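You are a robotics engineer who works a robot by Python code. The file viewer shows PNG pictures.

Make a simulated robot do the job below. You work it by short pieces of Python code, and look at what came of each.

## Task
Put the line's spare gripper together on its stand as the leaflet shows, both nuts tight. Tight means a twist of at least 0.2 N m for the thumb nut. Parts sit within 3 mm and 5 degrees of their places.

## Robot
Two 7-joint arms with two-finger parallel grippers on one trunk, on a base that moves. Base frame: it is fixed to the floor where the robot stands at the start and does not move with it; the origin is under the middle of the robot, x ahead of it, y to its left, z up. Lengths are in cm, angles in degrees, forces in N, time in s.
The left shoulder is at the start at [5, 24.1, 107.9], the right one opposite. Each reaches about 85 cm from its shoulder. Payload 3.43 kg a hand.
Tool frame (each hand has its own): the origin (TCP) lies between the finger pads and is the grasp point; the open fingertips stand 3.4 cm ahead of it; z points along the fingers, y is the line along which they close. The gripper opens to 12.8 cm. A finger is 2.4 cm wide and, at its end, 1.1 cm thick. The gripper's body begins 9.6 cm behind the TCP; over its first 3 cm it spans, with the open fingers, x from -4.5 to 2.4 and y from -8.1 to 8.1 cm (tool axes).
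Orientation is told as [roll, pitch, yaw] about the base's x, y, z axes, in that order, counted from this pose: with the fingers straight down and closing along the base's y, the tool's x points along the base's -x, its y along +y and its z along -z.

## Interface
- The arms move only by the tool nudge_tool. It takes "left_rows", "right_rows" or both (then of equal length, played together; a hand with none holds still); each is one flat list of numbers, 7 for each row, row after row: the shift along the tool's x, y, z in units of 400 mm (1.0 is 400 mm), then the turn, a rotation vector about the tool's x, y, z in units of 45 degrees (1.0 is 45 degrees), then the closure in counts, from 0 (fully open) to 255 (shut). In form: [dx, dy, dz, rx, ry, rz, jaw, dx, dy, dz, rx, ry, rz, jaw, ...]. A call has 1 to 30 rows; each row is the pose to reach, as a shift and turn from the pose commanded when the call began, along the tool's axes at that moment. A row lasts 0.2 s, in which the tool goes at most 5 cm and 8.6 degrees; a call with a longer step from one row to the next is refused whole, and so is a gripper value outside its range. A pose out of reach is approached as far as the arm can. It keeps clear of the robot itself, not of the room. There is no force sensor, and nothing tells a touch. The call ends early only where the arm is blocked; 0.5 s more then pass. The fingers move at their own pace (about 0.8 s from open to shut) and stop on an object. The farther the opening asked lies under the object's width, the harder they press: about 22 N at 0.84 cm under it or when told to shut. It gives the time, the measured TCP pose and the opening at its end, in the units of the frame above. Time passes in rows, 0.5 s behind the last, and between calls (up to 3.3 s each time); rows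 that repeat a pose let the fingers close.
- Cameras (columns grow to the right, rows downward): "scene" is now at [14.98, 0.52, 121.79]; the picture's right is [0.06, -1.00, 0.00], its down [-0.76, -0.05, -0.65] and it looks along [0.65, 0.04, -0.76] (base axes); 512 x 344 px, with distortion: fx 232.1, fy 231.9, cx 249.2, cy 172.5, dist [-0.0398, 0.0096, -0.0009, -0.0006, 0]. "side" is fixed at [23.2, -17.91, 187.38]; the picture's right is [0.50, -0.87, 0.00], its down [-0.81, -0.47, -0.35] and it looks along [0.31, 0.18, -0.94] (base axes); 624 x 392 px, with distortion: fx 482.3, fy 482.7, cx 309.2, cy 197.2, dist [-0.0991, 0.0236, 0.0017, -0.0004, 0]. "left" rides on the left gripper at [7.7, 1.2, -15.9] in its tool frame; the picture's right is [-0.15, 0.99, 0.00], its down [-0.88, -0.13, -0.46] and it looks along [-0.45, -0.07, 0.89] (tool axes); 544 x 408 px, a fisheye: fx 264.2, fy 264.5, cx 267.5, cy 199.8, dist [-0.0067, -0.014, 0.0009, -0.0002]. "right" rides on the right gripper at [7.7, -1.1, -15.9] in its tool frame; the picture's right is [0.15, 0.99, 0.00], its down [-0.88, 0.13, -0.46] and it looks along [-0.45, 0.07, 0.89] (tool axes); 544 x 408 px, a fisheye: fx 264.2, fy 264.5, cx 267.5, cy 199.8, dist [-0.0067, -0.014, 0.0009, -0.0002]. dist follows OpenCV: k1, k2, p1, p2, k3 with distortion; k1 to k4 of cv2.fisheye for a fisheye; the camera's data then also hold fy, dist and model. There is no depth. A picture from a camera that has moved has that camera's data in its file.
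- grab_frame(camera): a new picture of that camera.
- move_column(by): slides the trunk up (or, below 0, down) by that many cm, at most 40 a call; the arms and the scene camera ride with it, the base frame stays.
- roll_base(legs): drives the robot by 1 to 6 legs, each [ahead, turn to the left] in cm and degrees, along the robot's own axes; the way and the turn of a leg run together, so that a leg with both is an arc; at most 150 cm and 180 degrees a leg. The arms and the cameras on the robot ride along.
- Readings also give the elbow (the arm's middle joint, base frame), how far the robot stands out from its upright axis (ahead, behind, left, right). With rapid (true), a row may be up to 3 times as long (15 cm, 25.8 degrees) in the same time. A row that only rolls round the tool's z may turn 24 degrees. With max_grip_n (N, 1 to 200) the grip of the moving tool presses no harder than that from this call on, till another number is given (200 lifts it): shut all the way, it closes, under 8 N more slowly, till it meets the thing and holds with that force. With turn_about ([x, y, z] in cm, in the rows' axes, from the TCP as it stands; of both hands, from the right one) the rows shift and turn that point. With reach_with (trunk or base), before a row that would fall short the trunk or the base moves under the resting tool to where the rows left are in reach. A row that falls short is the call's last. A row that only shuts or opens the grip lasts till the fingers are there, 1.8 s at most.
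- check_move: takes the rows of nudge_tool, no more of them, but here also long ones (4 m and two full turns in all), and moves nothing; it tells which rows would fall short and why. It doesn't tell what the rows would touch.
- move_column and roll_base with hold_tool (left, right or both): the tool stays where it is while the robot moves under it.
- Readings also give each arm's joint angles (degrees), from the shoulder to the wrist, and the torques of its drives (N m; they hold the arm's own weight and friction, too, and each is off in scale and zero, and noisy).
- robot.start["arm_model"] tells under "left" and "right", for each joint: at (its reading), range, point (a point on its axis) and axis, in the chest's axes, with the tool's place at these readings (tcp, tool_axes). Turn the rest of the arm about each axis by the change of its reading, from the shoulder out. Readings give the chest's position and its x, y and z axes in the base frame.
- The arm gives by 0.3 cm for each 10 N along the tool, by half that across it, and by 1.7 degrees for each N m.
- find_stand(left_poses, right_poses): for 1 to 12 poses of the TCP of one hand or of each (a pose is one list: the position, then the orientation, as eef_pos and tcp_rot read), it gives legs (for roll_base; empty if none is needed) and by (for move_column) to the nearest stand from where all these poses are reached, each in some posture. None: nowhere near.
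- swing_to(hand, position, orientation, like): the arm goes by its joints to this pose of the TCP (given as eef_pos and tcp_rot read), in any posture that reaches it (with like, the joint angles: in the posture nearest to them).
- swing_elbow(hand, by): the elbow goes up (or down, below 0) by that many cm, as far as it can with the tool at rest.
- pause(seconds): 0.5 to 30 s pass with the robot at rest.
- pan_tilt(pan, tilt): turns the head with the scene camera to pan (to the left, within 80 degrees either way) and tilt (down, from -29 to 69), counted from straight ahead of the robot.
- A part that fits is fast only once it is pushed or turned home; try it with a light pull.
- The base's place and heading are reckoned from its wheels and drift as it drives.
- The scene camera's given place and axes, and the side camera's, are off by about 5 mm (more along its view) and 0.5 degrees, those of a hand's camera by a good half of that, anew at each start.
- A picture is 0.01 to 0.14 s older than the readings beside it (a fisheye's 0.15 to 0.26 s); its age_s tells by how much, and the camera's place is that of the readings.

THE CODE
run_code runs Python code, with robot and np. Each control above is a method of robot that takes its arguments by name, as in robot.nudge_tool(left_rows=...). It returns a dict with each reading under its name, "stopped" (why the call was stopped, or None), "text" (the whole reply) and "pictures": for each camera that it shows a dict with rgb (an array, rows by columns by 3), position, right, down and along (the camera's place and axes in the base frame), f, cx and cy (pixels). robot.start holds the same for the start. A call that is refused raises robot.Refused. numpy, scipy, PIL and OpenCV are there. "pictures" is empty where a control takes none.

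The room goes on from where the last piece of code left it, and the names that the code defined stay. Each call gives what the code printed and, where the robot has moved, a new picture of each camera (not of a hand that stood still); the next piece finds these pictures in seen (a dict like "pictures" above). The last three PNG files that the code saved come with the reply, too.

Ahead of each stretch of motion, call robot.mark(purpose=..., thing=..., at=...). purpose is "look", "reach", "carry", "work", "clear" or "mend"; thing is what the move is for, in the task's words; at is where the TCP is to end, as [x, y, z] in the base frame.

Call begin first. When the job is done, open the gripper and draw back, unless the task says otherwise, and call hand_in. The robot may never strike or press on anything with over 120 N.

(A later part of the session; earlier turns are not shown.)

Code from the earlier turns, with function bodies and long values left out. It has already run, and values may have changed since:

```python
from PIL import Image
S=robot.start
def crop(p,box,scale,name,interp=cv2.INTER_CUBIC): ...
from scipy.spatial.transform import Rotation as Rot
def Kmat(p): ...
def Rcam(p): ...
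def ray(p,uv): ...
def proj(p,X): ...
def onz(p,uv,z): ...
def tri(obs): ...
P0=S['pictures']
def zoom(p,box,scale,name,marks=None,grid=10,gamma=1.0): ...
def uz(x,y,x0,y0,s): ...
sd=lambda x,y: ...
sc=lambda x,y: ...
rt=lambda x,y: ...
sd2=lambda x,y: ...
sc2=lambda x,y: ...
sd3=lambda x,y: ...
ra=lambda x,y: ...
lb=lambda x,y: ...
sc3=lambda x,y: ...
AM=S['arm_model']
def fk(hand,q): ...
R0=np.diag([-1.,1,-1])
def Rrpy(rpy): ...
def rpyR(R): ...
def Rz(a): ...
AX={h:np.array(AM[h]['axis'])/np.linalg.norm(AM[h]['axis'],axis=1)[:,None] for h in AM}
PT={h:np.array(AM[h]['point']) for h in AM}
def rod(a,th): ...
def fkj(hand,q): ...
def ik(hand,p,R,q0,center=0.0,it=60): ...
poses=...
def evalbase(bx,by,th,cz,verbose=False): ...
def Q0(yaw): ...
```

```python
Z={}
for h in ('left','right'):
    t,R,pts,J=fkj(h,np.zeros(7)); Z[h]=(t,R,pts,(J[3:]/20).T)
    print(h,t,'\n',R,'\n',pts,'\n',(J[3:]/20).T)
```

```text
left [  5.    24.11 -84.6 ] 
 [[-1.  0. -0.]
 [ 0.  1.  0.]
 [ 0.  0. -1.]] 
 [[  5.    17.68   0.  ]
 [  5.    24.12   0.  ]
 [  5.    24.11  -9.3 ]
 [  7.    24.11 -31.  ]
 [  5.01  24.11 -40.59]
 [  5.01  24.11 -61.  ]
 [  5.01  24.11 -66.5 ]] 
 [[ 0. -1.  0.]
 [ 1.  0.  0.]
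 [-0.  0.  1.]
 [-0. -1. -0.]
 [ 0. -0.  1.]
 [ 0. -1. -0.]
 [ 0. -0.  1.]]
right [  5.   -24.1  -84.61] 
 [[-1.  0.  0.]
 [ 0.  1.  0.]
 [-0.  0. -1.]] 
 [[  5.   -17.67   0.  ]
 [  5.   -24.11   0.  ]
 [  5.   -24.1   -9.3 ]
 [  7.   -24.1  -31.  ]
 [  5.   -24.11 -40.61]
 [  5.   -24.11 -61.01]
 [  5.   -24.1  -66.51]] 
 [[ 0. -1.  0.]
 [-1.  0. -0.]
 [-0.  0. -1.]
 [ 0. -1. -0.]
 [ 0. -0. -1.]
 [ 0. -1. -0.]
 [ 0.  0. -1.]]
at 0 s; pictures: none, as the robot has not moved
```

```python
SW=np.radians(np.arange(-180,180,4.))
def wrap(a): return (a+180)%360-180
def ikall(hand,p,R,sw=SW):
    """chest frame; returns arrays q (n,7), elbow (n,3), margin"""
    sg=1 if hand=='left' else -1
    sh=np.array([5,24.11*sg,0]); w=p-R[:,2]*23.6; d=w-sh; L=np.linalg.norm(d)
    a=np.hypot(2,31);b=np.hypot(2,30)
    c=(L*L-a*a-b*b)/(2*a*b)
    if abs(c)>1: return np.zeros((0,7)),np.zeros((0,3)),np.zeros(0)
    q4=np.arccos(c)+np.arctan2(2,31)+np.arctan2(2,30)
    R4=rod(np.array([0,-1.,0]),q4); e0=np.array([2,0,-31.]); w0=e0+R4@np.array([-2,0,-30.])
    u0=w0/np.linalg.norm(w0); v0=e0-u0*(e0@u0); v0/=np.linalg.norm(v0); B0=np.c_[u0,v0,np.cross(u0,v0)]
    u=d/L; v=np.array([0,0,-1.])+u*u[2]; v/=np.linalg.norm(v); n=np.cross(u,v)
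    vv=np.cos(sw)[:,None]*v+np.sin(sw)[:,None]*n
    B=np.stack([np.tile(u,(len(sw),1)),vv,np.cross(u,vv)],2)
    Rs=B@B0.T
    e=Rot.from_matrix(Rs).as_euler('YXZ',degrees=True)
    Rw=(Rs@R4).transpose(0,2,1)@R@R0.T
    f=Rot.from_matrix(Rw).as_euler('ZYZ',degrees=True)
    Q=[];E=[]
    for s in (0,1):
        ee=e if s==0 else np.c_[e[:,0]+180,180-e[:,1],e[:,2]+180]
        for t in (0,1):
            ff=f if t==0 else np.c_[f[:,0]+180,-f[:,1],f[:,2]+180]
            Q.append(wrap(np.c_[-ee[:,0],sg*ee[:,1],sg*ee[:,2],np.full(len(sw),np.degrees(q4)),sg*ff[:,0],-ff[:,1],sg*ff[:,2]]));E.append(sh+Rs@e0)
    Q=np.vstack(Q);E=np.vstack(E);rg=np.array(AM[hand]['range'])
    m=np.minimum(Q-rg[:,0],rg[:,1]-Q).min(1)
    return Q,E,m
import warnings; warnings.filterwarnings('ignore')
for h in ('right','left'):
    Q,E,m=ikall(h,np.array(AM[h]['tcp']),np.array(AM[h]['tool_axes']).T)
    i=np.argmin(np.abs(Q-AM[h]['at']).sum(1));print(Q[i],AM[h]['at'])
def best(hand,pose,base,free7=True):
    bx,by,th,cz=base
    p=Rz(-th)@(np.array(pose[:3])-[bx,by,cz]);R=Rz(-th)@Rrpy(pose[3:])
    Q,E,m=ikall(hand,p,R)
    if len(m)==0: return None,None,-99
    rg=np.array(AM[hand]['range'])
    if free7: m=np.minimum(Q-rg[:,0],rg[:,1]-Q)[:,:6].min(1)
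    m=np.where(Q[:,5]>0,m,-50)
    i=np.argmax(m); return Q[i],Rz(th)@E[i]+[bx,by,cz],m[i]
for base in [(7,0,35,108),(7,0,35,115),(8,-5,55,108),(7,2,20,108)]:
    print(base)
    for k,(x,y,z,yaw) in poses.items():
        q,e,m=best('right',[x,y,z,0,0,yaw],base); print('  ',k,None if q is None else q.round(0),None if q is None else e.round(0),round(m))
```

```text
[  -7.07  138.02   50.64  104.02  -32.18  104.02 -132.  ] [-7.43, 137.82, 51.16, 104.01, -32.36, 104.19, -131.7]
[108.83  13.9  -61.82 103.61 -61.97 115.26 -79.21] [110.04, 14.49, -63.19, 103.59, -61.25, 114.07, -79.92]
(7, 0, 35, 108)
   green [ 115.   65. -117.   93.  -80.   86.  138.] [ 52. -31. 113.] 29
   piston [-55.  79.  68. 146. -83. 102. 167.] [ 40. -44. 105.] -2
   gold [ 113.   69. -110.  116.  -82.   88.  165.] [ 51. -33. 112.] 27
   blue [ 31.  87. -22. 132. -85.  98. 146.] [ 45. -41. 107.] 12
   black [136.  10. 114. 110.  48.  52.  15.] [ 47. -10. 129.] 33
   body [111.  19. 112.  51.  56.  82.  58.] [ 54. -11. 118.] 33
   cone [ 105.   46. -116.   46.  -72.   86. -160.] [ 55. -21. 113.] 29
   cap1 [ 104.   42. -115.   48.  -72.   86. -155.] [ 55. -19. 113.] 29
   nut1 [ 106.   41. -115.   58.  -72.   84. -143.] [ 55. -19. 114.] 31
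   sl2 [112.  23. 109.  64.  59.  76.  76.] [ 54. -13. 118.] 38
   fit2 [ 96.   8.  83. 123.  82.  92. -11.] [ 53.  -5. 111.] 21
   fit1 [ 89.  -3.  79. 131.  84.  99.  -8.] [ 50.   1. 108.] 13
   standlo [ 115.   15. -110.   95.  -67.   76. -167.] [ 51.  -6. 120.] 37
   standhi [ 137.   10. -116.   81.  -42.   86.  178.] [ 45.  -8. 130.] 29
   nutA [ 122.    5. -107.   75.  -56.   87.  -81.] [ 47.  -2. 124.] 28
   nutB [ 122.    5. -107.   75.  -56.   87.   99.] [ 47.  -2. 124.] 28
   pistonhi [ 28. 138. -11. 136. -44.  77. 143.] [ 30. -39. 129.] 8
(7, 0, 35, 115)
   green [ 100.   66. -109.   93.  -86.   80.  139.] [ 52. -31. 117.] 35
   piston [-66.  78.  58. 146. -99.  90. 165.] [ 39. -44. 112.] -2
   gold [ 104.   68. -114.  116.  -90.   79.  166.] [ 52. -33. 117.] 28
   blue [ 33.  89. -40. 132. -96.  86. 145.] [ 45. -41. 114.] 12
   black [ 48. 112. -68. 110. -82.  69. 110.] [ 36. -45. 122.] 34
   body [101.  18. 110.  53.  67.  78.  55.] [ 55. -10. 120.] 37
   cone [  95.   47. -112.   46.  -75.   80. -160.] [ 56. -21. 116.] 35
   cap1 [  95.   43. -112.   48.  -75.   80. -154.] [ 56. -19. 116.] 35
   nut1 [  95.   42. -107.   58.  -80.   80. -142.] [ 56. -19. 116.] 35
   sl2 [ 99.  22. 107.  64.  73.  75.  72.] [ 55. -12. 119.] 40
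   fit2 [ 83.   8.  92. 123.  96.  93. -11.] [ 53.  -5. 111.] 21
   fit1 [ 75.  -4.  87. 132. 100. 101.  -6.] [ 49.   1. 107.] 12
   standlo [ 102.   16. -107.   96.  -79.   75. -163.] [ 53.  -5. 121.] 39
   standhi [ 128.   13. -112.   89.  -53.   81. -174.] [ 48.  -7. 133.] 34
   nutA [ 112.    7. -104.   80.  -67.   84.  -75.] [ 50.  -2. 126.] 30
   nutB [ 112.    7. -104.   80.  -67.   84.  105.] [ 50.  -2. 126.] 30
   pistonhi [-50.  83.  76. 143. -72. 109. 169.] [ 42. -43. 113.] 1
(8, -5, 55, 108)
   green [ 16. 108. -24. 108. -75.  78. 143.] [ 55. -32. 117.] 36
   piston [179.   2. 124. 157.  -0.  21.  84.] [ 34. -15. 139.] -13
   gold [  4. 130. -20. 129. -63.  56. 162.] [ 51. -28. 128.] 15
   blue [-60.  62.  78. 144. -86. 110. 151.] [ 48. -40. 101.] 0
   black [ 99.  24.  84. 120.  82.  88. -14.] [ 58.  -1. 113.] 24
   body [125.  30. 103.  72.  51.  73.  48.] [ 57.  -7. 122.] 42
   cone [111.  14. 108.  72.  63.  76. 144.] [ 54.   3. 118.] 37
   cap1 [113.   9. 113.  73.  60.  74. 150.] [ 52.   5. 119.] 32
   nut1 [ -39.  119.   22.   81.  -64.   74. -135.] [ 59. -21. 119.] 27
   sl2 [124.  37.  97.  80.  57.  70.  66.] [ 58. -10. 121.] 45
   fit2 [ 88.  36.  80. 129.  84.  99. -26.] [ 61.  -6. 108.] 15
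   fit1 [ 81.  25.  79. 139.  84. 106. -24.] [ 58.  -1. 104.] 5
   standlo [ 114.   35. -109.  106.  -73.   80. -154.] [ 58.  -4. 118.] 35
   standhi [ 141.   27. -120.   92.  -47.   88. -168.] [ 52.  -7. 129.] 27
   nutA [ 128.   23. -115.   87.  -55.   85.  -70.] [ 53.  -1. 125.] 30
   nutB [ 128.   23. -115.   87.  -55.   85.  110.] [ 53.  -1. 125.] 30
   pistonhi [ 92.  -7.  43. 145.  47. 113.  -8.] [ 46.  12. 111.] -1
(7, 2, 20, 108)
   green [ 109.   41. -114.   77.  -73.   82.  130.] [ 49. -29. 115.] 33
   piston [ 136.   73. -132.  135.  -79.   83.  162.] [ 38. -44. 115.] 9
   gold [ 111.   47. -110.  103.  -77.   82.  157.] [ 47. -32. 115.] 33
   blue [ 118.   65. -116.  121.  -80.   84.  140.] [ 42. -40. 114.] 23
   black [-16. 111.   6. 100. -72.  76. 107.] [ 35. -44. 118.] 36
   body None None -99
   cone None None -99
   cap1 None None -99
   nut1 [ 100.    8. -124.   23.  -56.   87. -162.] [ 50. -11. 112.] 21
   sl2 [104.  14. 114.  44.  61.  82.  87.] [ 50. -18. 115.] 33
   fit2 [ 28. 116. -37. 115. -72.  75. 114.] [ 26. -47. 120.] 29
   fit1 [ 10. 124. -23. 123. -65.  65. 122.] [ 28. -44. 125.] 21
   standlo [ 102.    1.  -94.   83.  -78.   88. -174.] [ 48.  -7. 114.] 24
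   standhi [127.  -2. -99.  69. -52.  94. 174.] [ 42.  -7. 126.] 21
   nutA [112. -11. -89.  61. -70.  97. -87.] [ 44.  -2. 119.] 12
   nutB [112. -11. -89.  61. -70.  97.  93.] [ 44.  -2. 119.] 12
   pistonhi [ 150.   69. -124.  127.  -60.   98.  159.] [ 37. -43. 119.] 17
at 0 s; pictures: none, as the robot has not moved
```

```python
print('bodyL',onz(*sd(797,246),90.15),'bodyR',onz(*sd(1008,349),90.15), [onz(*sd(*c),90.15) for c in [(803,190),(1050,312),(1003,410),(750,285)]])
print('back edge',onz(*sd(230,20),84.3),onz(*sd(1110,262),84.3), 'scene',onz(*sc(20,120),84.3),onz(*sc(810,68),84.3))
poses={'green':(68.6,-6.4,88,-78),'piston':(46.4,-15,88,-85),'gold':(58.2,-3.8,88,-85),'blue':(52.7,-12,88,-67),'black':(60.4,-30.6,88,-75),'body':(82,-23.3,91,-86),'bodyup':(80,-23.3,99,-86),
'cone':(81.8,-7.3,88,0),'cap1':(80.5,-2.8,88,0),'nut1':(76.5,2.5,88,-60),'sl2':(76.4,-32.3,88,-60),'fit2':(52,-34.8,89,0),'fit1':(50.8,-28.9,89,0),
'standlo':(44.3,22.4,90,-85),'standhi':(44.3,22.4,106,-85),'nutA':(44,27.6,100,0),'nutB':(44,27.6,100,180),'pistonhi':(46.4,-15,100,-85),'port':(39.5,24,92,5)}
def Rzx(z,xh):
    z=np.array(z,float);z/=np.linalg.norm(z);x=np.array(xh,float);x=x-z*(x@z);x/=np.linalg.norm(x);return np.c_[x,np.cross(z,x),z]
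def dirv(az,pitch): return np.array([np.sin(np.radians(pitch))*np.cos(np.radians(az)),np.sin(np.radians(pitch))*np.sin(np.radians(az)),-np.cos(np.radians(pitch))])
for base in [(7.2,1.8,29,108),(7.2,1.8,29,114),(7.2,1.8,29,120)]:
    print(base)
    for k,(x,y,z,yaw) in poses.items():
        q,e,m=best('right',[x,y,z,0,0,yaw],base); print('  ',k,None if q is None else q.round(0),None if q is None else e.round(0),round(m))
    for az,pit in((-45,65),(-55,65),(-60,60)):
        RL=Rzx(dirv(az,pit),[0,0,1]); cam=np.array([44.3,22.4,109])-31*dirv(az,90); tcp=cam-RL@[7.7,1.2,-15.9]
        print('  left',tcp,rpyR(RL),best('left',list(tcp)+list(rpyR(RL)),base,False))
```

```text
bodyL [ 82.25 -18.2   90.15] bodyR [ 82.35 -28.68  90.15] [array([ 85.06, -17.26,  90.15]), array([ 85.07, -29.67,  90.15]), array([ 79.43, -29.63,  90.15]), array([ 79.33, -17.14,  90.15])]
back edge [83.15 11.73 84.3 ] [ 92.86 -31.97  84.3 ] scene [83.98  8.61 84.3 ] [ 93.29 -35.55  84.3 ]
(7.2, 1.8, 29, 108)
   green [ 114.   57. -117.   88.  -77.   83.  -45.] [ 51. -30. 115.] 30
   piston [-48.  87.  58. 142. -83.  98. -16.] [ 39. -44. 107.] 2
   gold [ 114.   61. -113.  112.  -80.   85.  -18.] [ 49. -32. 114.] 30
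   blue [ 124.   81. -118.  129.  -83.   91.  -38.] [ 43. -41. 111.] 15
   black [ 32. 110. -40. 106. -75.  79. -73.] [ 34. -44. 117.] 36
   body [ 107.   20.  115.   34.   56.   87. -115.] [ 53. -14. 115.] 28
   bodyup [ 119.   18.  121.   38.   42.   90. -114.] [ 51. -14. 121.] 25
   cone [ 102.   35. -117.   35.  -68.   87. -154.] [ 54. -19. 113.] 28
   cap1 [ 102.   32. -116.   37.  -68.   86. -149.] [ 54. -17. 113.] 29
   nut1 [ 105.   32. -117.   51.  -69.   84.  -76.] [ 54. -17. 114.] 30
   sl2 [ 108.   19.  109.   57.   62.   79. -162.] [ 53. -14. 116.] 36
   fit2 [ 99.   2.  86. 120.  80.  89.  87.] [ 51.  -5. 113.] 24
   fit1 [131.  -6. 109. 128.  61.  57. 103.] [ 43.  -4. 128.] 16
   standlo [ 111.   11. -105.   93.  -70.   79.   11.] [ 51.  -7. 119.] 34
   standhi [ 139.    5. -116.   79.  -39.   85.   -6.] [ 42.  -8. 131.] 28
   nutA [ 119.    1. -101.   73.  -59.   89.  -82.] [ 46.  -2. 123.] 24
   nutB [ 119.    1. -101.   73.  -59.   89.   98.] [ 46.  -2. 123.] 24
   pistonhi [ 20. 135.  -3. 133. -45.  77. -38.] [ 29. -39. 129.] 11
   port [110.   7. -98.  94. -71.  84. -72.] [ 50.  -4. 118.] 30
  left [31.12 37.28 95.3 ] [  0.  65. 135.] (array([ 10.68,  34.38,  18.44, 125.2 , -79.74,  93.42, -36.28]), array([-3.14, 44.25, 83.56]), np.float64(18.804035264854974))
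  left [33.9  39.34 95.3 ] [  0.  65. 125.] (array([ 21.96,  54.66,  -4.95, 109.65, -62.31,  80.27, -52.71]), array([-4.8 , 51.51, 91.99]), np.float64(34.350090546888055))
  left [34.8  41.26 94.38] [ -0.  60. 120.] (array([ 52.03,  69.82, -46.52, 101.31, -46.51,  72.3 , -67.58]), array([ -4.93,  55.34, 101.67]), np.float64(42.693313879486425))
(7.2, 1.8, 29, 114)
   green [  99.   58. -107.   88.  -85.   81.  -44.] [ 51. -30. 116.] 34
   piston [-43.  85.  38. 143. -96.  90. -17.] [ 38. -44. 112.] 1
   gold [ 103.   62. -110.  112.  -88.   80.  -17.] [ 50. -32. 117.] 32
   blue [ 112.   81. -118.  129.  -92.   83.  -37.] [ 44. -40. 115.] 15
   black [ 22. 109. -43. 107. -77.  67. -73.] [ 36. -44. 123.] 37
   body [  99.   18.  112.   37.   65.   82. -117.] [ 54. -13. 118.] 33
   bodyup [ 113.   15.  117.   46.   52.   84. -119.] [ 52. -12. 124.] 30
   cone [  94.   36. -110.   35.  -74.   82. -154.] [ 54. -19. 115.] 33
   cap1 [  94.   33. -110.   38.  -74.   82. -148.] [ 54. -17. 115.] 33
   nut1 [  96.   33. -111.   51.  -75.   80.  -75.] [ 54. -17. 116.] 35
   sl2 [  98.   19.  108.   58.   72.   77. -164.] [ 54. -13. 118.] 38
   fit2 [ 87.   2.  91. 120.  93.  91.  87.] [ 52.  -5. 112.] 24
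   fit1 [108.  -7. 105. 129.  83.  69.  91.] [ 48.  -1. 123.] 15
   standlo [ 100.   12. -102.   94.  -81.   79.   14.] [ 52.  -6. 119.] 35
   standhi [ 127.    9. -109.   86.  -52.   83.    2.] [ 47.  -7. 132.] 32
   nutA [110.   3. -98.  78. -69.  87. -78.] [ 49.  -2. 124.] 26
   nutB [110.   3. -98.  78. -69.  87. 102.] [ 49.  -2. 124.] 26
   pistonhi [ 76.  90. -51. 139. -71. 106. -14.] [ 40. -43. 115.] 5
   port [ 99.   7. -96.  95. -82.  84. -69.] [ 51.  -4. 119.] 30
  left [31.12 37.28 95.3 ] [  0.  65. 135.] (array([  2.44,  29.46,  18.5 , 122.84, -84.75,  92.66, -47.04]), array([-5.12, 40.6 , 87.42]), np.float64(21.15879009390744))
  left [33.9  39.34 95.3 ] [  0.  65. 125.] (array([ 14.74,  54.04,  -7.15, 107.5 , -64.08,  76.57, -61.78]), array([-6.44, 50.33, 96.71]), np.float64(36.49713173612804))
  left [34.8  41.26 94.38] [ -0.  60. 120.] (array([ 40.17,  66.87, -41.45,  99.53, -50.84,  70.5 , -73.29]), array([ -5.12,  54.53, 104.73]), np.float64(44.46916886767724))
(7.2, 1.8, 29, 120)
   green [  88.   57. -103.   86.  -90.   76.  -44.] [ 51. -30. 119.] 39
   piston [ -35.   87.   14.  140. -107.   79.  -15.] [ 39. -43. 118.] 4
   gold [  91.   61. -107.  110.  -95.   75.  -16.] [ 51. -32. 120.] 34
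   blue [  96.   80. -114.  127. -100.   75.  -36.] [ 44. -40. 120.] 17
   black [  6. 107. -38. 105. -79.  56. -72.] [ 38. -43. 128.] 39
   body [  90.   52. -109.   35.  -74.   80.  -83.] [ 53. -27. 120.] 33
   bodyup [ 105.   14.  113.   49.   61.   80. -122.] [ 53. -11. 127.] 34
   cone [  88.   33. -116.   30.  -67.   75. -156.] [ 54. -17. 118.] 28
   cap1 [  88.   31. -112.   34.  -71.   76. -150.] [ 54. -16. 118.] 32
   nut1 [  87.   32. -105.   48.  -81.   77.  -75.] [ 54. -17. 118.] 38
   sl2 [  86.   71. -102.   55.  -82.   76. -108.] [ 47. -36. 119.] 39
   fit2 [ 85.   3. 102. 118. 100.  82.  87.] [ 52.  -5. 117.] 26
   fit1 [ 99.  -5. 112. 127.  96.  68.  88.] [ 50.  -1. 124.] 17
   standlo [  88.   12. -100.   93.  -92.   80.   15.] [ 52.  -6. 119.] 35
   standhi [ 117.   11. -106.   91.  -63.   80.    8.] [ 49.  -7. 134.] 34
   nutA [100.   3. -96.  80. -80.  87. -75.] [ 50.  -2. 125.] 26
   nutB [100.   3. -96.  80. -80.  87. 105.] [ 50.  -2. 125.] 26
   pistonhi [-48.  87.  58. 142. -83.  98. -16.] [ 39. -44. 119.] 2
   port [ 87.   7. -95.  95. -93.  85. -68.] [ 51.  -4. 118.] 30
  left [31.12 37.28 95.3 ] [  0.  65. 135.] (array([ -4.51,  28.56,  15.71, 118.15, -87.12,  87.64, -58.17]), array([-7.71, 38.59, 92.96]), np.float64(25.847829609060625))
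  left [33.9  39.34 95.3 ] [  0.  65. 125.] (array([ 10.67,  53.23, -11.79, 103.15, -64.83,  72.79, -71.23]), array([ -7.3 ,  49.44, 101.8 ]), np.float64(40.854037795258364))
  left [34.8  41.26 94.38] [ -0.  60. 120.] (array([ 42.69,  66.98, -54.76,  95.55, -47.41,  64.38, -83.86]), array([ -4.81,  54.6 , 110.77]), np.float64(48.45185776882926))
at 0 s; pictures: none, as the robot has not moved
```

```python
robot.mark(purpose="reach",thing="parts tray and stand (take up the working place)",at=[43.5,-4.5,121.8])
r=robot.move_column(by=5)
r=robot.roll_base(legs=[[7.2,28]])
print(r['text'])
```

```text
time: 3.4
left_eef_pos: [32.11, 19.08, 113.63]
left_tcp_rot: [0.0, 0.1, 28.4]
left_gripper_width: 12.8
left_joint angles: [110.0, 14.6, -63.3, 103.7, -61.3, 114.0, -80.0]
left_joint torques: [8.09, 0.43, 6.49, -1.45, 0.08, 0.03, -0.04]
left_elbow: [21.85, 44.35, 124.28]
right_eef_pos: [43.64, -4.57, 121.92]
right_tcp_rot: [0.1, 0.0, 28.3]
right_gripper_width: 12.82
right_joint angles: [-7.3, 137.8, 51.1, 104.2, -32.4, 104.1, -131.7]
right_joint torques: [4.43, 3.56, 3.57, -3.96, 0.02, 0.06, 0.0]
right_elbow: [36.18, -31.98, 136.61]
trunk travel left (down, up): [-30.0, 10.1]
robot x, y, heading: [7.02, 2.13, 28.1]
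stands out: [39.7, 28.0, 36.4, 51.2]
chest position: [6.97, 1.78, 112.92]
chest axes: [[0.8796, 0.4758, -0.0001], [-0.4758, 0.8796, -0.0002], [0.0, 0.0002, 1.0]]
head pan, tilt: [3.7, 49.2]
at 3 s; pictures: scene, right, left, side
```

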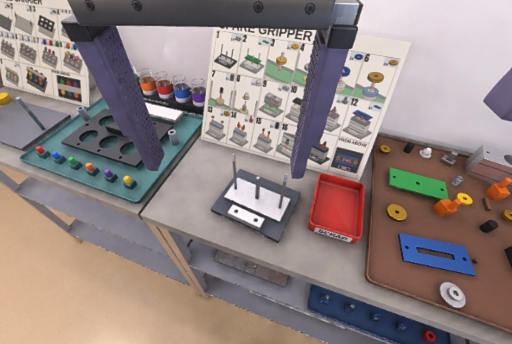

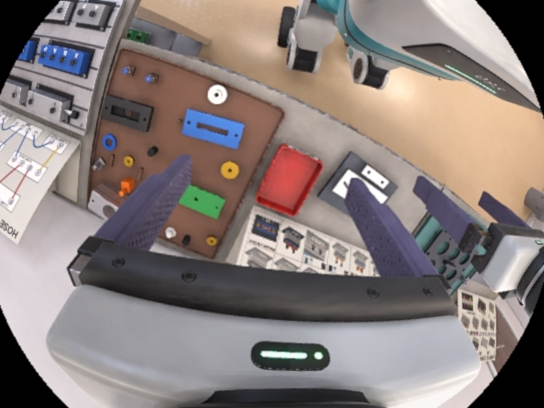

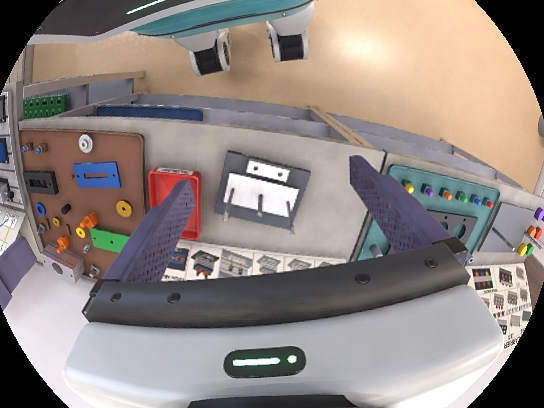

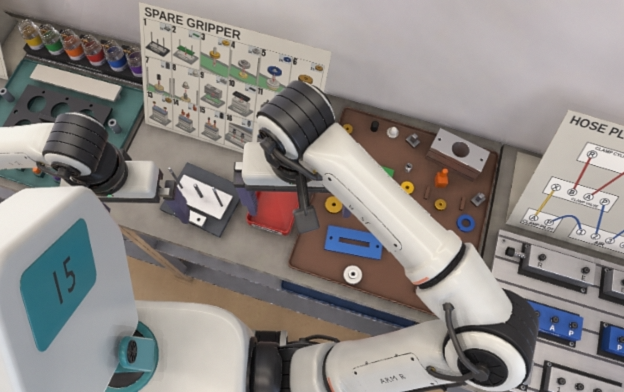

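```python
import pickle
from scipy.spatial.transform import Slerp
LOG=[]   # picture log
def tcp(r,h): return np.array(r[h+'_eef_pos'],float),Rrpy(r[h+'_tcp_rot'])
LAST=r
def snap(tag,cams=('right','left','scene','side')):
    d={'tag':tag,'r':{k:v for k,v in LAST.items() if k not in('pictures','text')}}
    for c in cams:
        g=robot.grab_frame(camera=c); d[c]=g['pictures'][c]
    LOG.append(d); pickle.dump(d,open('log%03d.pkl'%(len(LOG)-1),'wb')); return d
LOG.append({'tag':'start','r':{k:v for k,v in S.items() if k not in('pictures','text')},**P0})
d=snap('afterbase')
CMD={h:tcp(r,h) for h in('left','right')}; JAW={'left':0.,'right':0.}
def w2c(w): return float(np.clip(255*(1-w/12.8),0,255))
def plan(p0,R0_,j0,wps,v=3.6,w=7.0,blend=3.0,nmin=2,acc=1.3,n=None):
    """wps: list of (pos,R|None,jaw|None); rounded corners, eased speed; returns list of (p,R,j)"""
    K=[(np.array(p0,float),R0_,j0)]
    for q in wps:
        K.append((np.array(q[0],float),K[-1][1] if len(q)<2 or q[1] is None else q[1],K[-1][2] if len(q)<3 or q[2] is None else q[2]))
    cost=[max(np.linalg.norm(b[0]-a[0]),np.degrees(Rot.from_matrix(b[1]@a[1].T).magnitude())*v/w,1e-3) for a,b in zip(K,K[1:])]
    s=np.r_[0,np.cumsum(cost)]; L=s[-1]
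    sl=Slerp(s,Rot.from_matrix([k[1] for k in K])); PP=np.array([k[0] for k in K]); JJ=np.array([k[2] for k in K])
    def at(u):
        hw=min(blend,u,L-u)
        us=np.clip(u+np.linspace(-hw,hw,9),0,L)
        p=np.array([np.interp(us,s,PP[:,i]).mean() for i in range(3)])
        return p,sl(us).mean().as_matrix(),float(np.interp(u,s,JJ))
    if n is None:
        n=nmin
        while True:
            st=np.minimum(np.minimum(np.arange(1,n+1),np.arange(n,0,-1))*min(acc,v*0.6),v)
            if st.sum()>=L: break
            n+=1
    else: st=np.minimum(np.minimum(np.arange(1,n+1),np.arange(n,0,-1))*min(acc,v*0.6),v)
    u=np.cumsum(st)/st.sum()*L; u[-1]=L
    return [at(min(x,L)) for x in u]
def torows(h,seq):
    p0,Rc=CMD[h]; out=[]; prev=np.zeros(3)
    for p,R,j in seq:
        rv=Rot.from_matrix(Rc.T@R).as_rotvec()
        a=np.linalg.norm(rv)
        if a>1e-6:
            alt=rv*(1-2*np.pi/a)
            if np.linalg.norm(alt-prev)<np.linalg.norm(rv-prev): rv=alt
        prev=rv
        out+=list(Rc.T@(p-p0)/40)+list(np.degrees(rv)/45)+[float(np.clip(j,0,255))]
    return [float(x) for x in out]
def status(r,hs=('right',)):
    for h in hs:
        p,R=tcp(r,h)
        print(h,'t=%.1f'%r['time'],'pos',p,'rot',r[h+'_tcp_rot'],'w',r[h+'_gripper_width'],'err',p-CMD[h][0],np.degrees(Rot.from_matrix(R@CMD[h][1].T).as_rotvec()),'\n   q',r[h+'_joint angles'],'tq',r[h+'_joint torques'],'elb',r[h+'_elbow'],'chestz',r['chest position'][2],'STOP:' if r['stopped'] else '',r['stopped'] or '')
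def run(seqs,quiet=False,**kw):
    global LAST
    n=max(len(s) for s in seqs.values())
    seqs={h:s+[s[-1]]*(n-len(s)) for h,s in seqs.items()}
    for i in range(0,n,30):
        r=robot.nudge_tool(**{h+'_rows':torows(h,s[i:i+30]) for h,s in seqs.items()},**kw); LAST=r
        for h,s in seqs.items():
            e=s[i:i+30][-1]; CMD[h]=(e[0].copy(),e[1].copy()); JAW[h]=e[2]
        if r['stopped']:
            status(r,seqs.keys())
            for h in seqs: CMD[h]=tcp(r,h)
            print(r['text']); raise RuntimeError('stopped: '+str(r['stopped']))
    if not quiet: status(r,seqs.keys())
    return r
def P(wps,h='right',**kw): return plan(CMD[h][0],CMD[h][1],JAW[h],wps,**kw)
def chk(seq,h='right'):
    if len(seq)>30: seq=[seq[int(i)] for i in np.linspace(0,len(seq)-1,30)]
    c=robot.check_move(**{h+'_rows':torows(h,seq)}); print(len(seq),'rows:',c['text']); return c
def Y(yaw,pitch=0): return Rrpy([0,pitch,yaw])
RL=Rrpy([0,65,125])
sL=P([([31,34,106],Rrpy([0,25,85])),([33.5,39.8,95.6],RL)],'left')
sR=P([([60,-6,108],Y(-45),w2c(10)),([68.4,-6.4,98],Y(-78),w2c(8.5))])
chk(sL,'left');chk(sR)
```

```text
19 rows: every row is in reach
18 rows: every row is in reach
at 3 s; pictures: scene, side
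```

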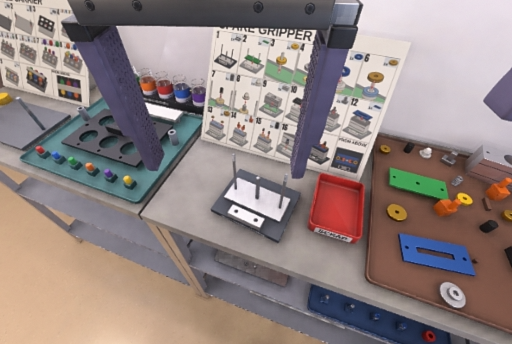

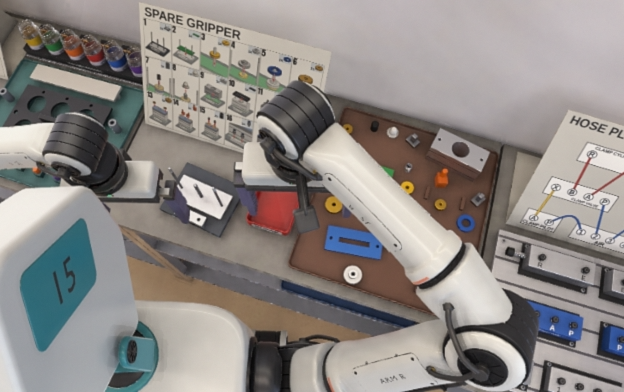

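```python
robot.mark(purpose="reach",thing="green plate (step 2)",at=[68.4,-6.4,98])
r=run({'left':sL,'right':sR})
robot.mark(purpose="look",thing="stand, leaflet and tray",at=[68.4,-6.4,98])
LAST=robot.pan_tilt(pan=-33,tilt=50)
d=snap('hover green')
zoom(d['right'],(0,0,544,300),2.6,'a.png',grid=20)
zoom(d['left'],(150,40,450,290),4.5,'b.png',grid=20)
```

```text
left t=7.5 pos [33.54 39.74 95.6 ] rot [-0.8, 65.0, 124.4] w 12.8 err [ 0.04 -0.06  0.  ] [ 0.19 -0.28  0.13] 
   q [75.1, 80.2, -87.1, 108.3, -29.6, 53.7, -85.0] tq [6.06, 2.06, 8.16, 1.14, 0.68, -0.03, 0.02] elb [-8.55, 55.41, 111.14] chestz 112.94  
right t=7.5 pos [68.72 -6.31 98.05] rot [0.1, 0.1, -78.0] w 8.51 err [0.32 0.09 0.05] [ 0.12 -0.08 -0.  ] 
   q [-43.2, 136.9, 31.3, 84.8, -54.4, 73.8, -54.4] tq [9.94, 4.88, 5.18, -2.78, 0.01, 0.07, 0.03] elb [47.67, -26.74, 128.89] chestz 112.94
at 9 s; pictures: scene, right, left, side, a.png, b.png
```

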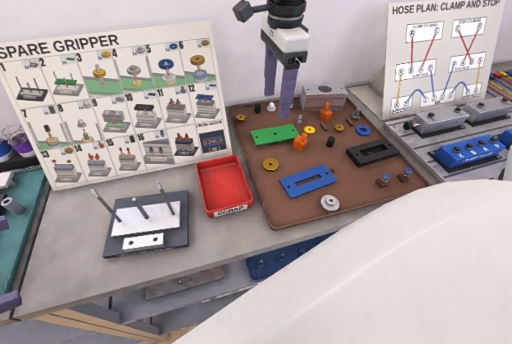

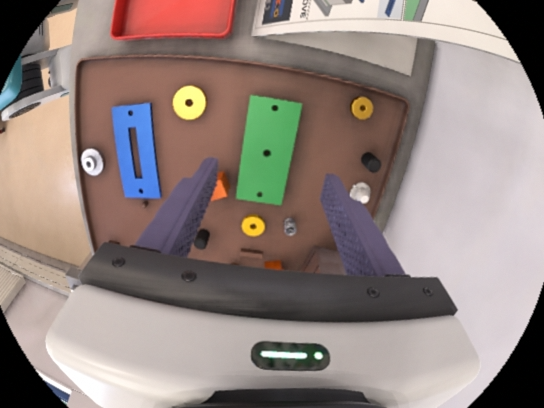

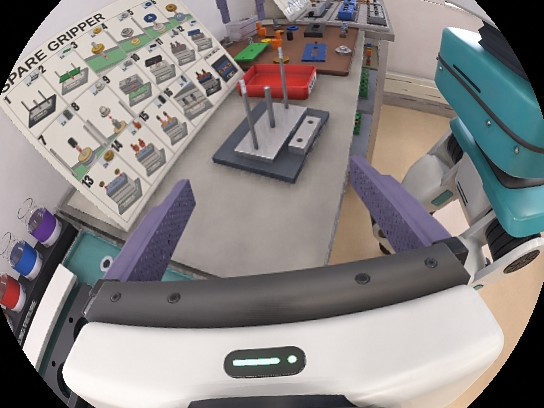

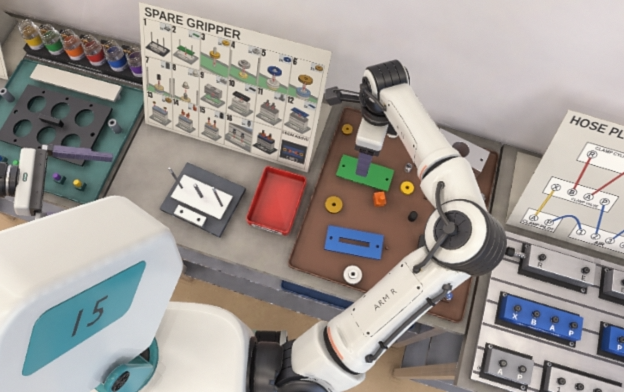

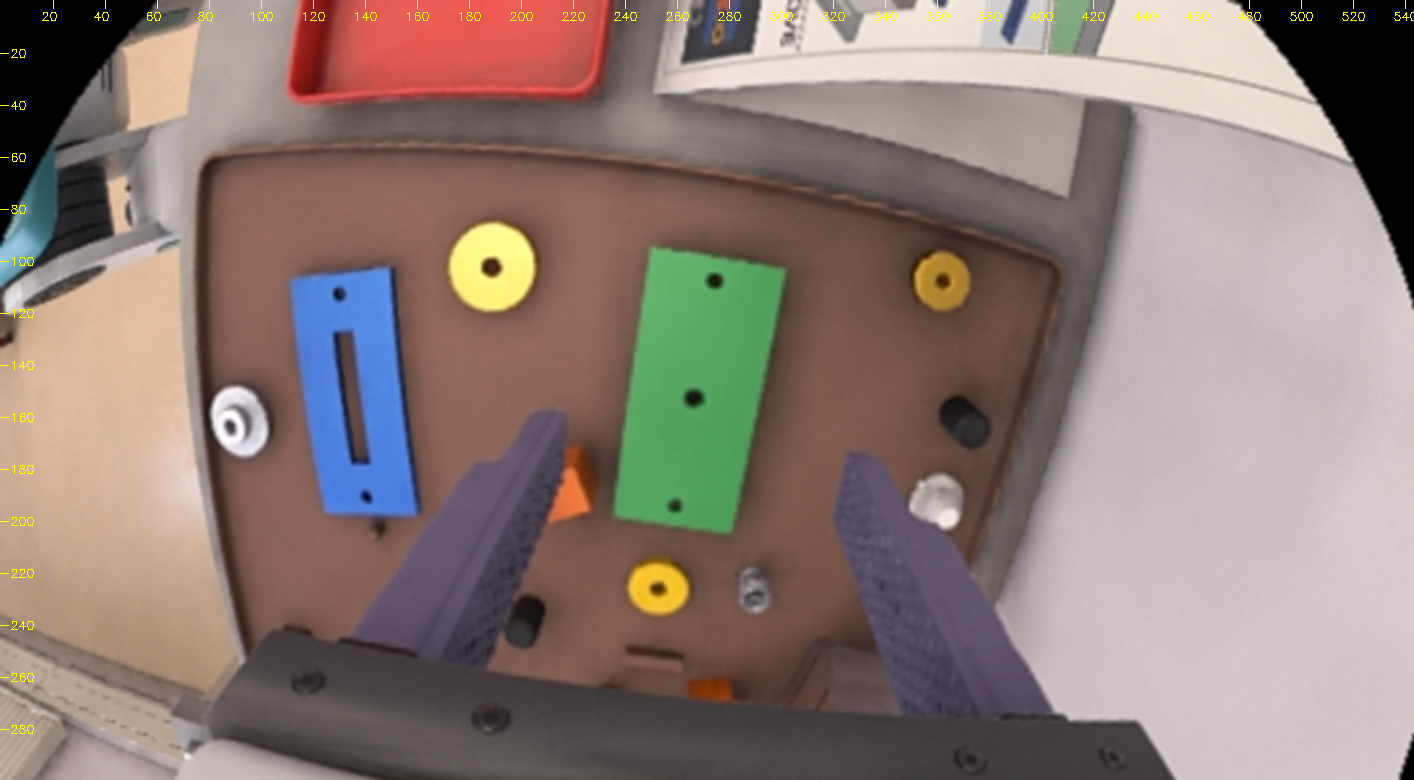

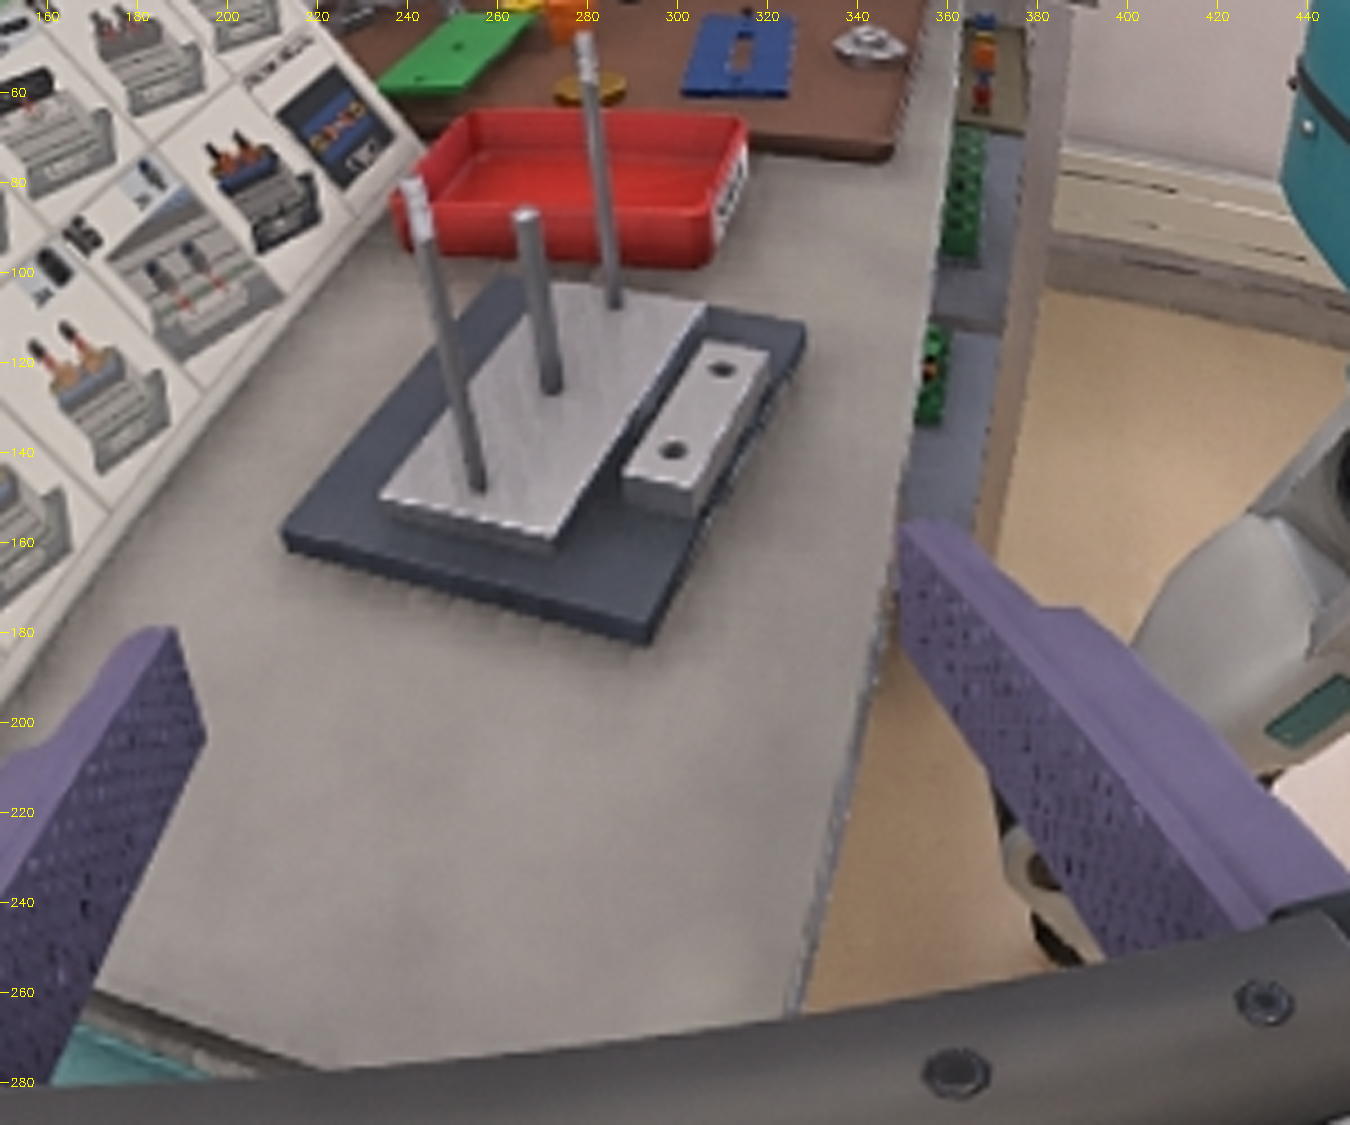

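```python
zoom(d['scene'],(0,20,240,200),6,'a.png',grid=20)
zoom(d['left'],(0,0,250,230),5.5,'b.png',grid=20)
zoom(LOG[1]['scene'],(195,20,415,190),6,'c.png',grid=20)
```

```text
at 9 s; pictures: a.png, b.png, c.png
```

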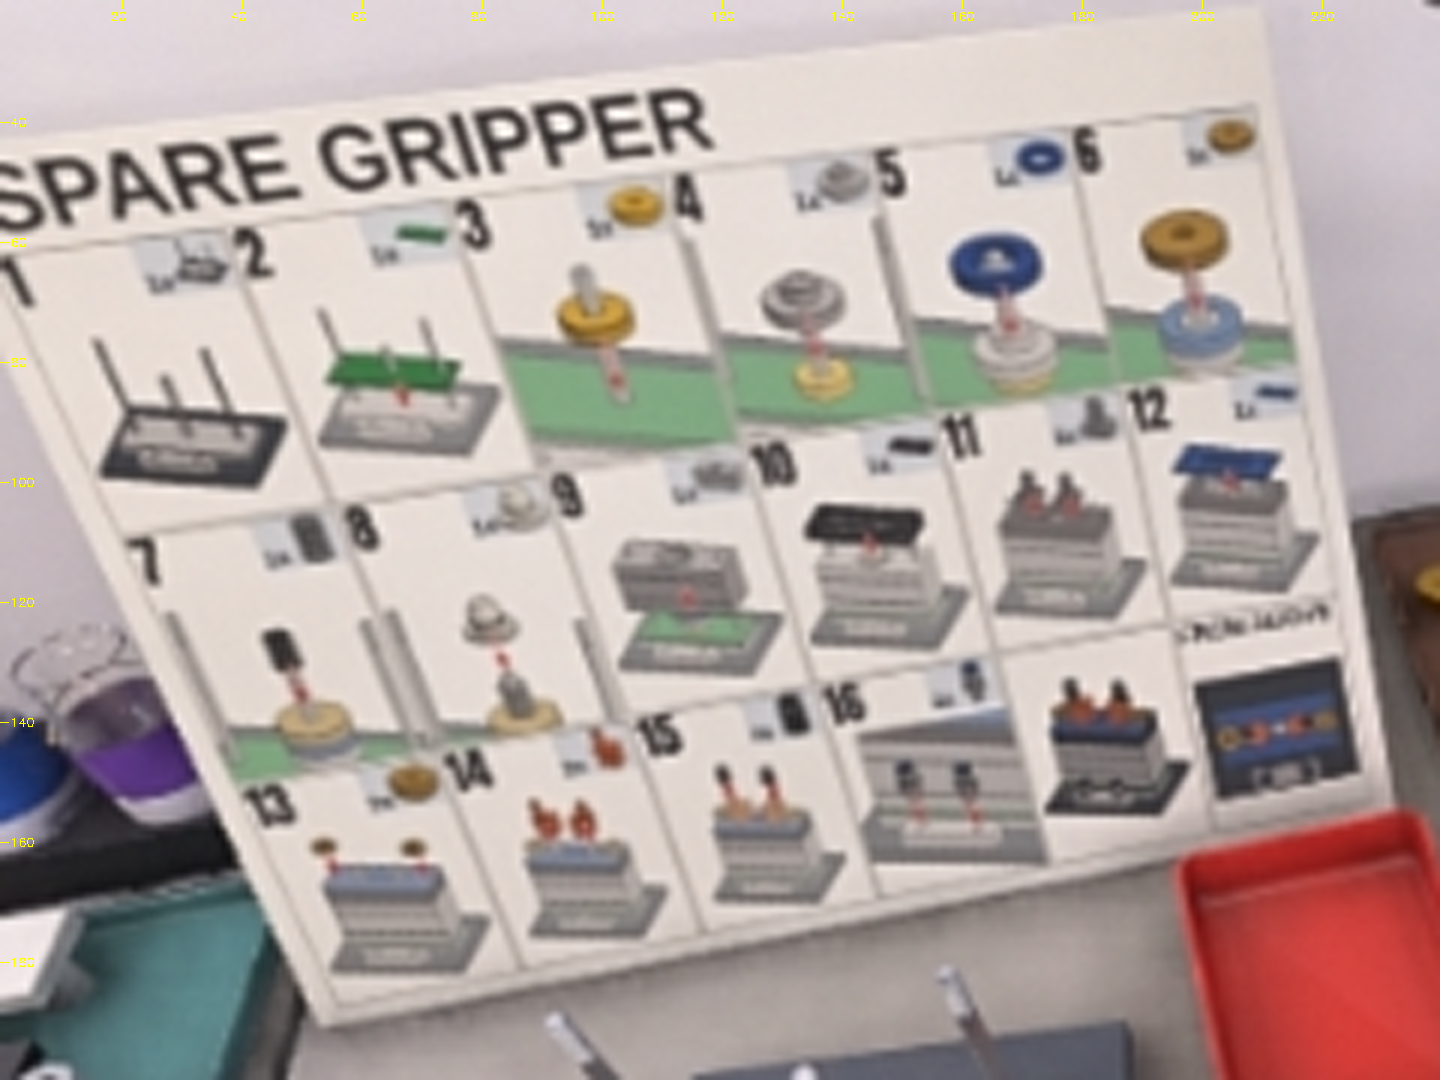

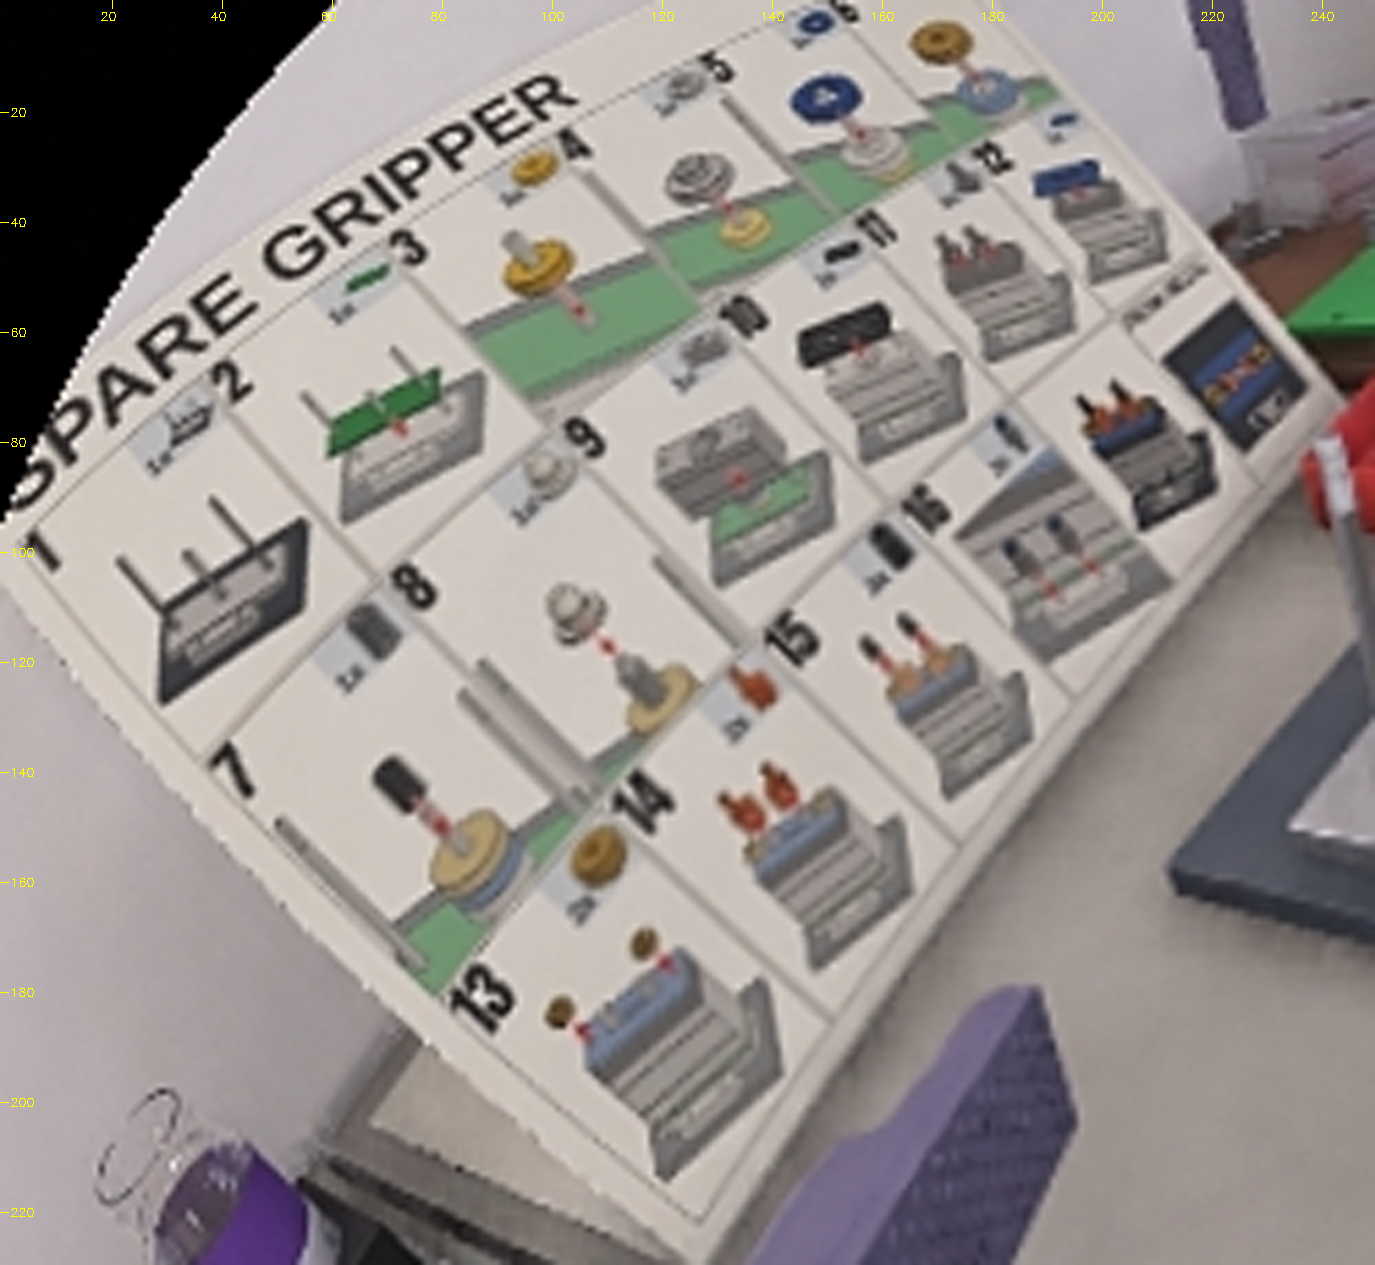

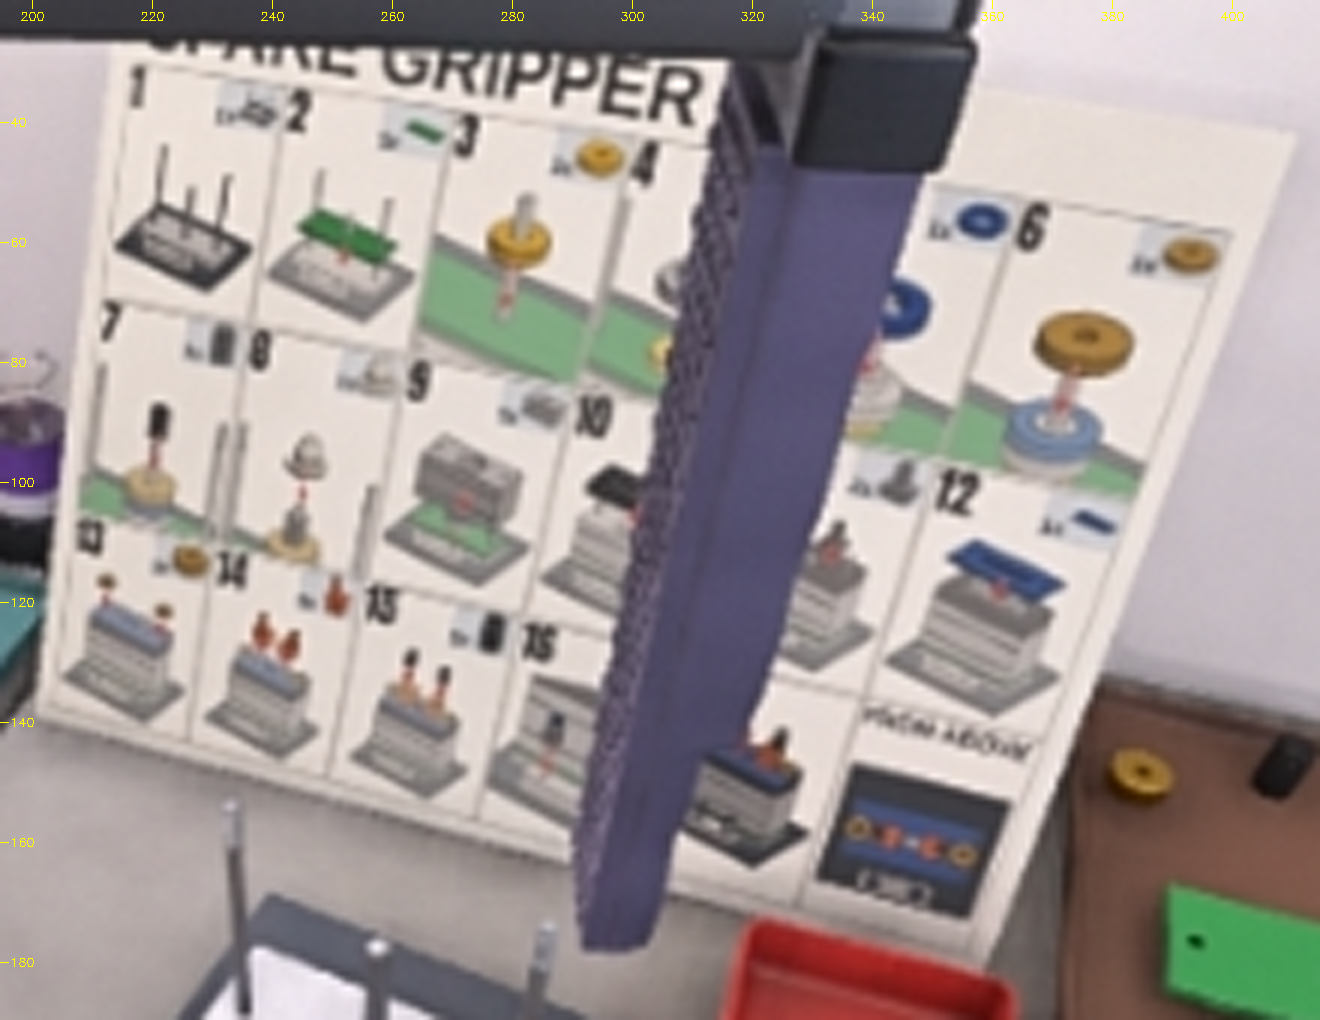

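```python
np.set_printoptions(precision=3,suppress=True,linewidth=150)
for h in('right','left'):
  for L in LOG:
    r_=L['r'];p,R=tcp(r_,h);c=L[h]
    t,Rf,_,_=fkj(h,r_[h+'_joint angles']);Cx=np.array(r_['chest axes']).T
    pf=Cx@t+r_['chest position'];Rf=Cx@Rf
    print(h,L['tag'],'cam in tool',R.T@(c['position']-p),Rot.from_matrix(Rcam(c)@R).as_euler('ZYX',degrees=True),'| fk',Rf.T@(c['position']-pf),Rot.from_matrix(Rcam(c)@Rf).as_euler('ZYX',degrees=True),c['age_s'])
g1=robot.grab_frame(camera='right')['pictures']['right'];g2=robot.grab_frame(camera='right')['pictures']['right']
print(np.abs(g1['rgb'].astype(int)-g2['rgb']).mean(),g1['position'],g2['position'],d['right']['position'])
a=zoom(LOG[0]['right'],(130,140,210,230),8,None);b=zoom(LOG[0]['right'],(330,160,410,250),8,None)
Image.fromarray(np.hstack([a,b])).save('a.png')
a=zoom(d['right'],(160,140,240,230),8,None);b=zoom(d['right'],(300,160,380,250),8,None)
Image.fromarray(np.hstack([a,b])).save('b.png')
zoom(d['scene'],(225,0,335,150),8,'c.png')
```

```text
right start cam in tool [  7.67   -1.165 -16.035] [-80.429  26.602   4.527] | fk [  7.647  -0.966 -15.953] [-80.547  26.652   4.336] 0.202
right afterbase cam in tool [  7.636  -1.097 -15.952] [-80.57   26.977   4.288] | fk [  7.598  -1.05  -15.92 ] [-80.639  26.822   4.408] 0.193
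right hover green cam in tool [  7.767  -1.197 -15.989] [-80.669  26.729   4.205] | fk [  7.765  -1.108 -15.941] [-80.579  26.719   4.127] 0.196
left start cam in tool [  7.69   1.03 -16.1 ] [-99.488  26.893  -4.328] | fk [  7.703   1.143 -16.139] [-99.501  26.918  -4.347] 0.155
left afterbase cam in tool [  7.586   1.222 -15.917] [-99.558  26.949  -4.438] | fk [  7.553   1.182 -15.918] [-99.553  26.789  -4.422] 0.18
left hover green cam in tool [  7.685   1.21  -16.03 ] [-99.486  26.81   -4.214] | fk [  7.705   1.174 -16.005] [-99.443  26.879  -4.34 ] 0.182
5.745138588523645 [ 65.88   1.01 114.04] [ 65.88   1.01 114.04] [ 65.88   1.01 114.04]
at 9 s; pictures: a.png, b.png, c.png
```

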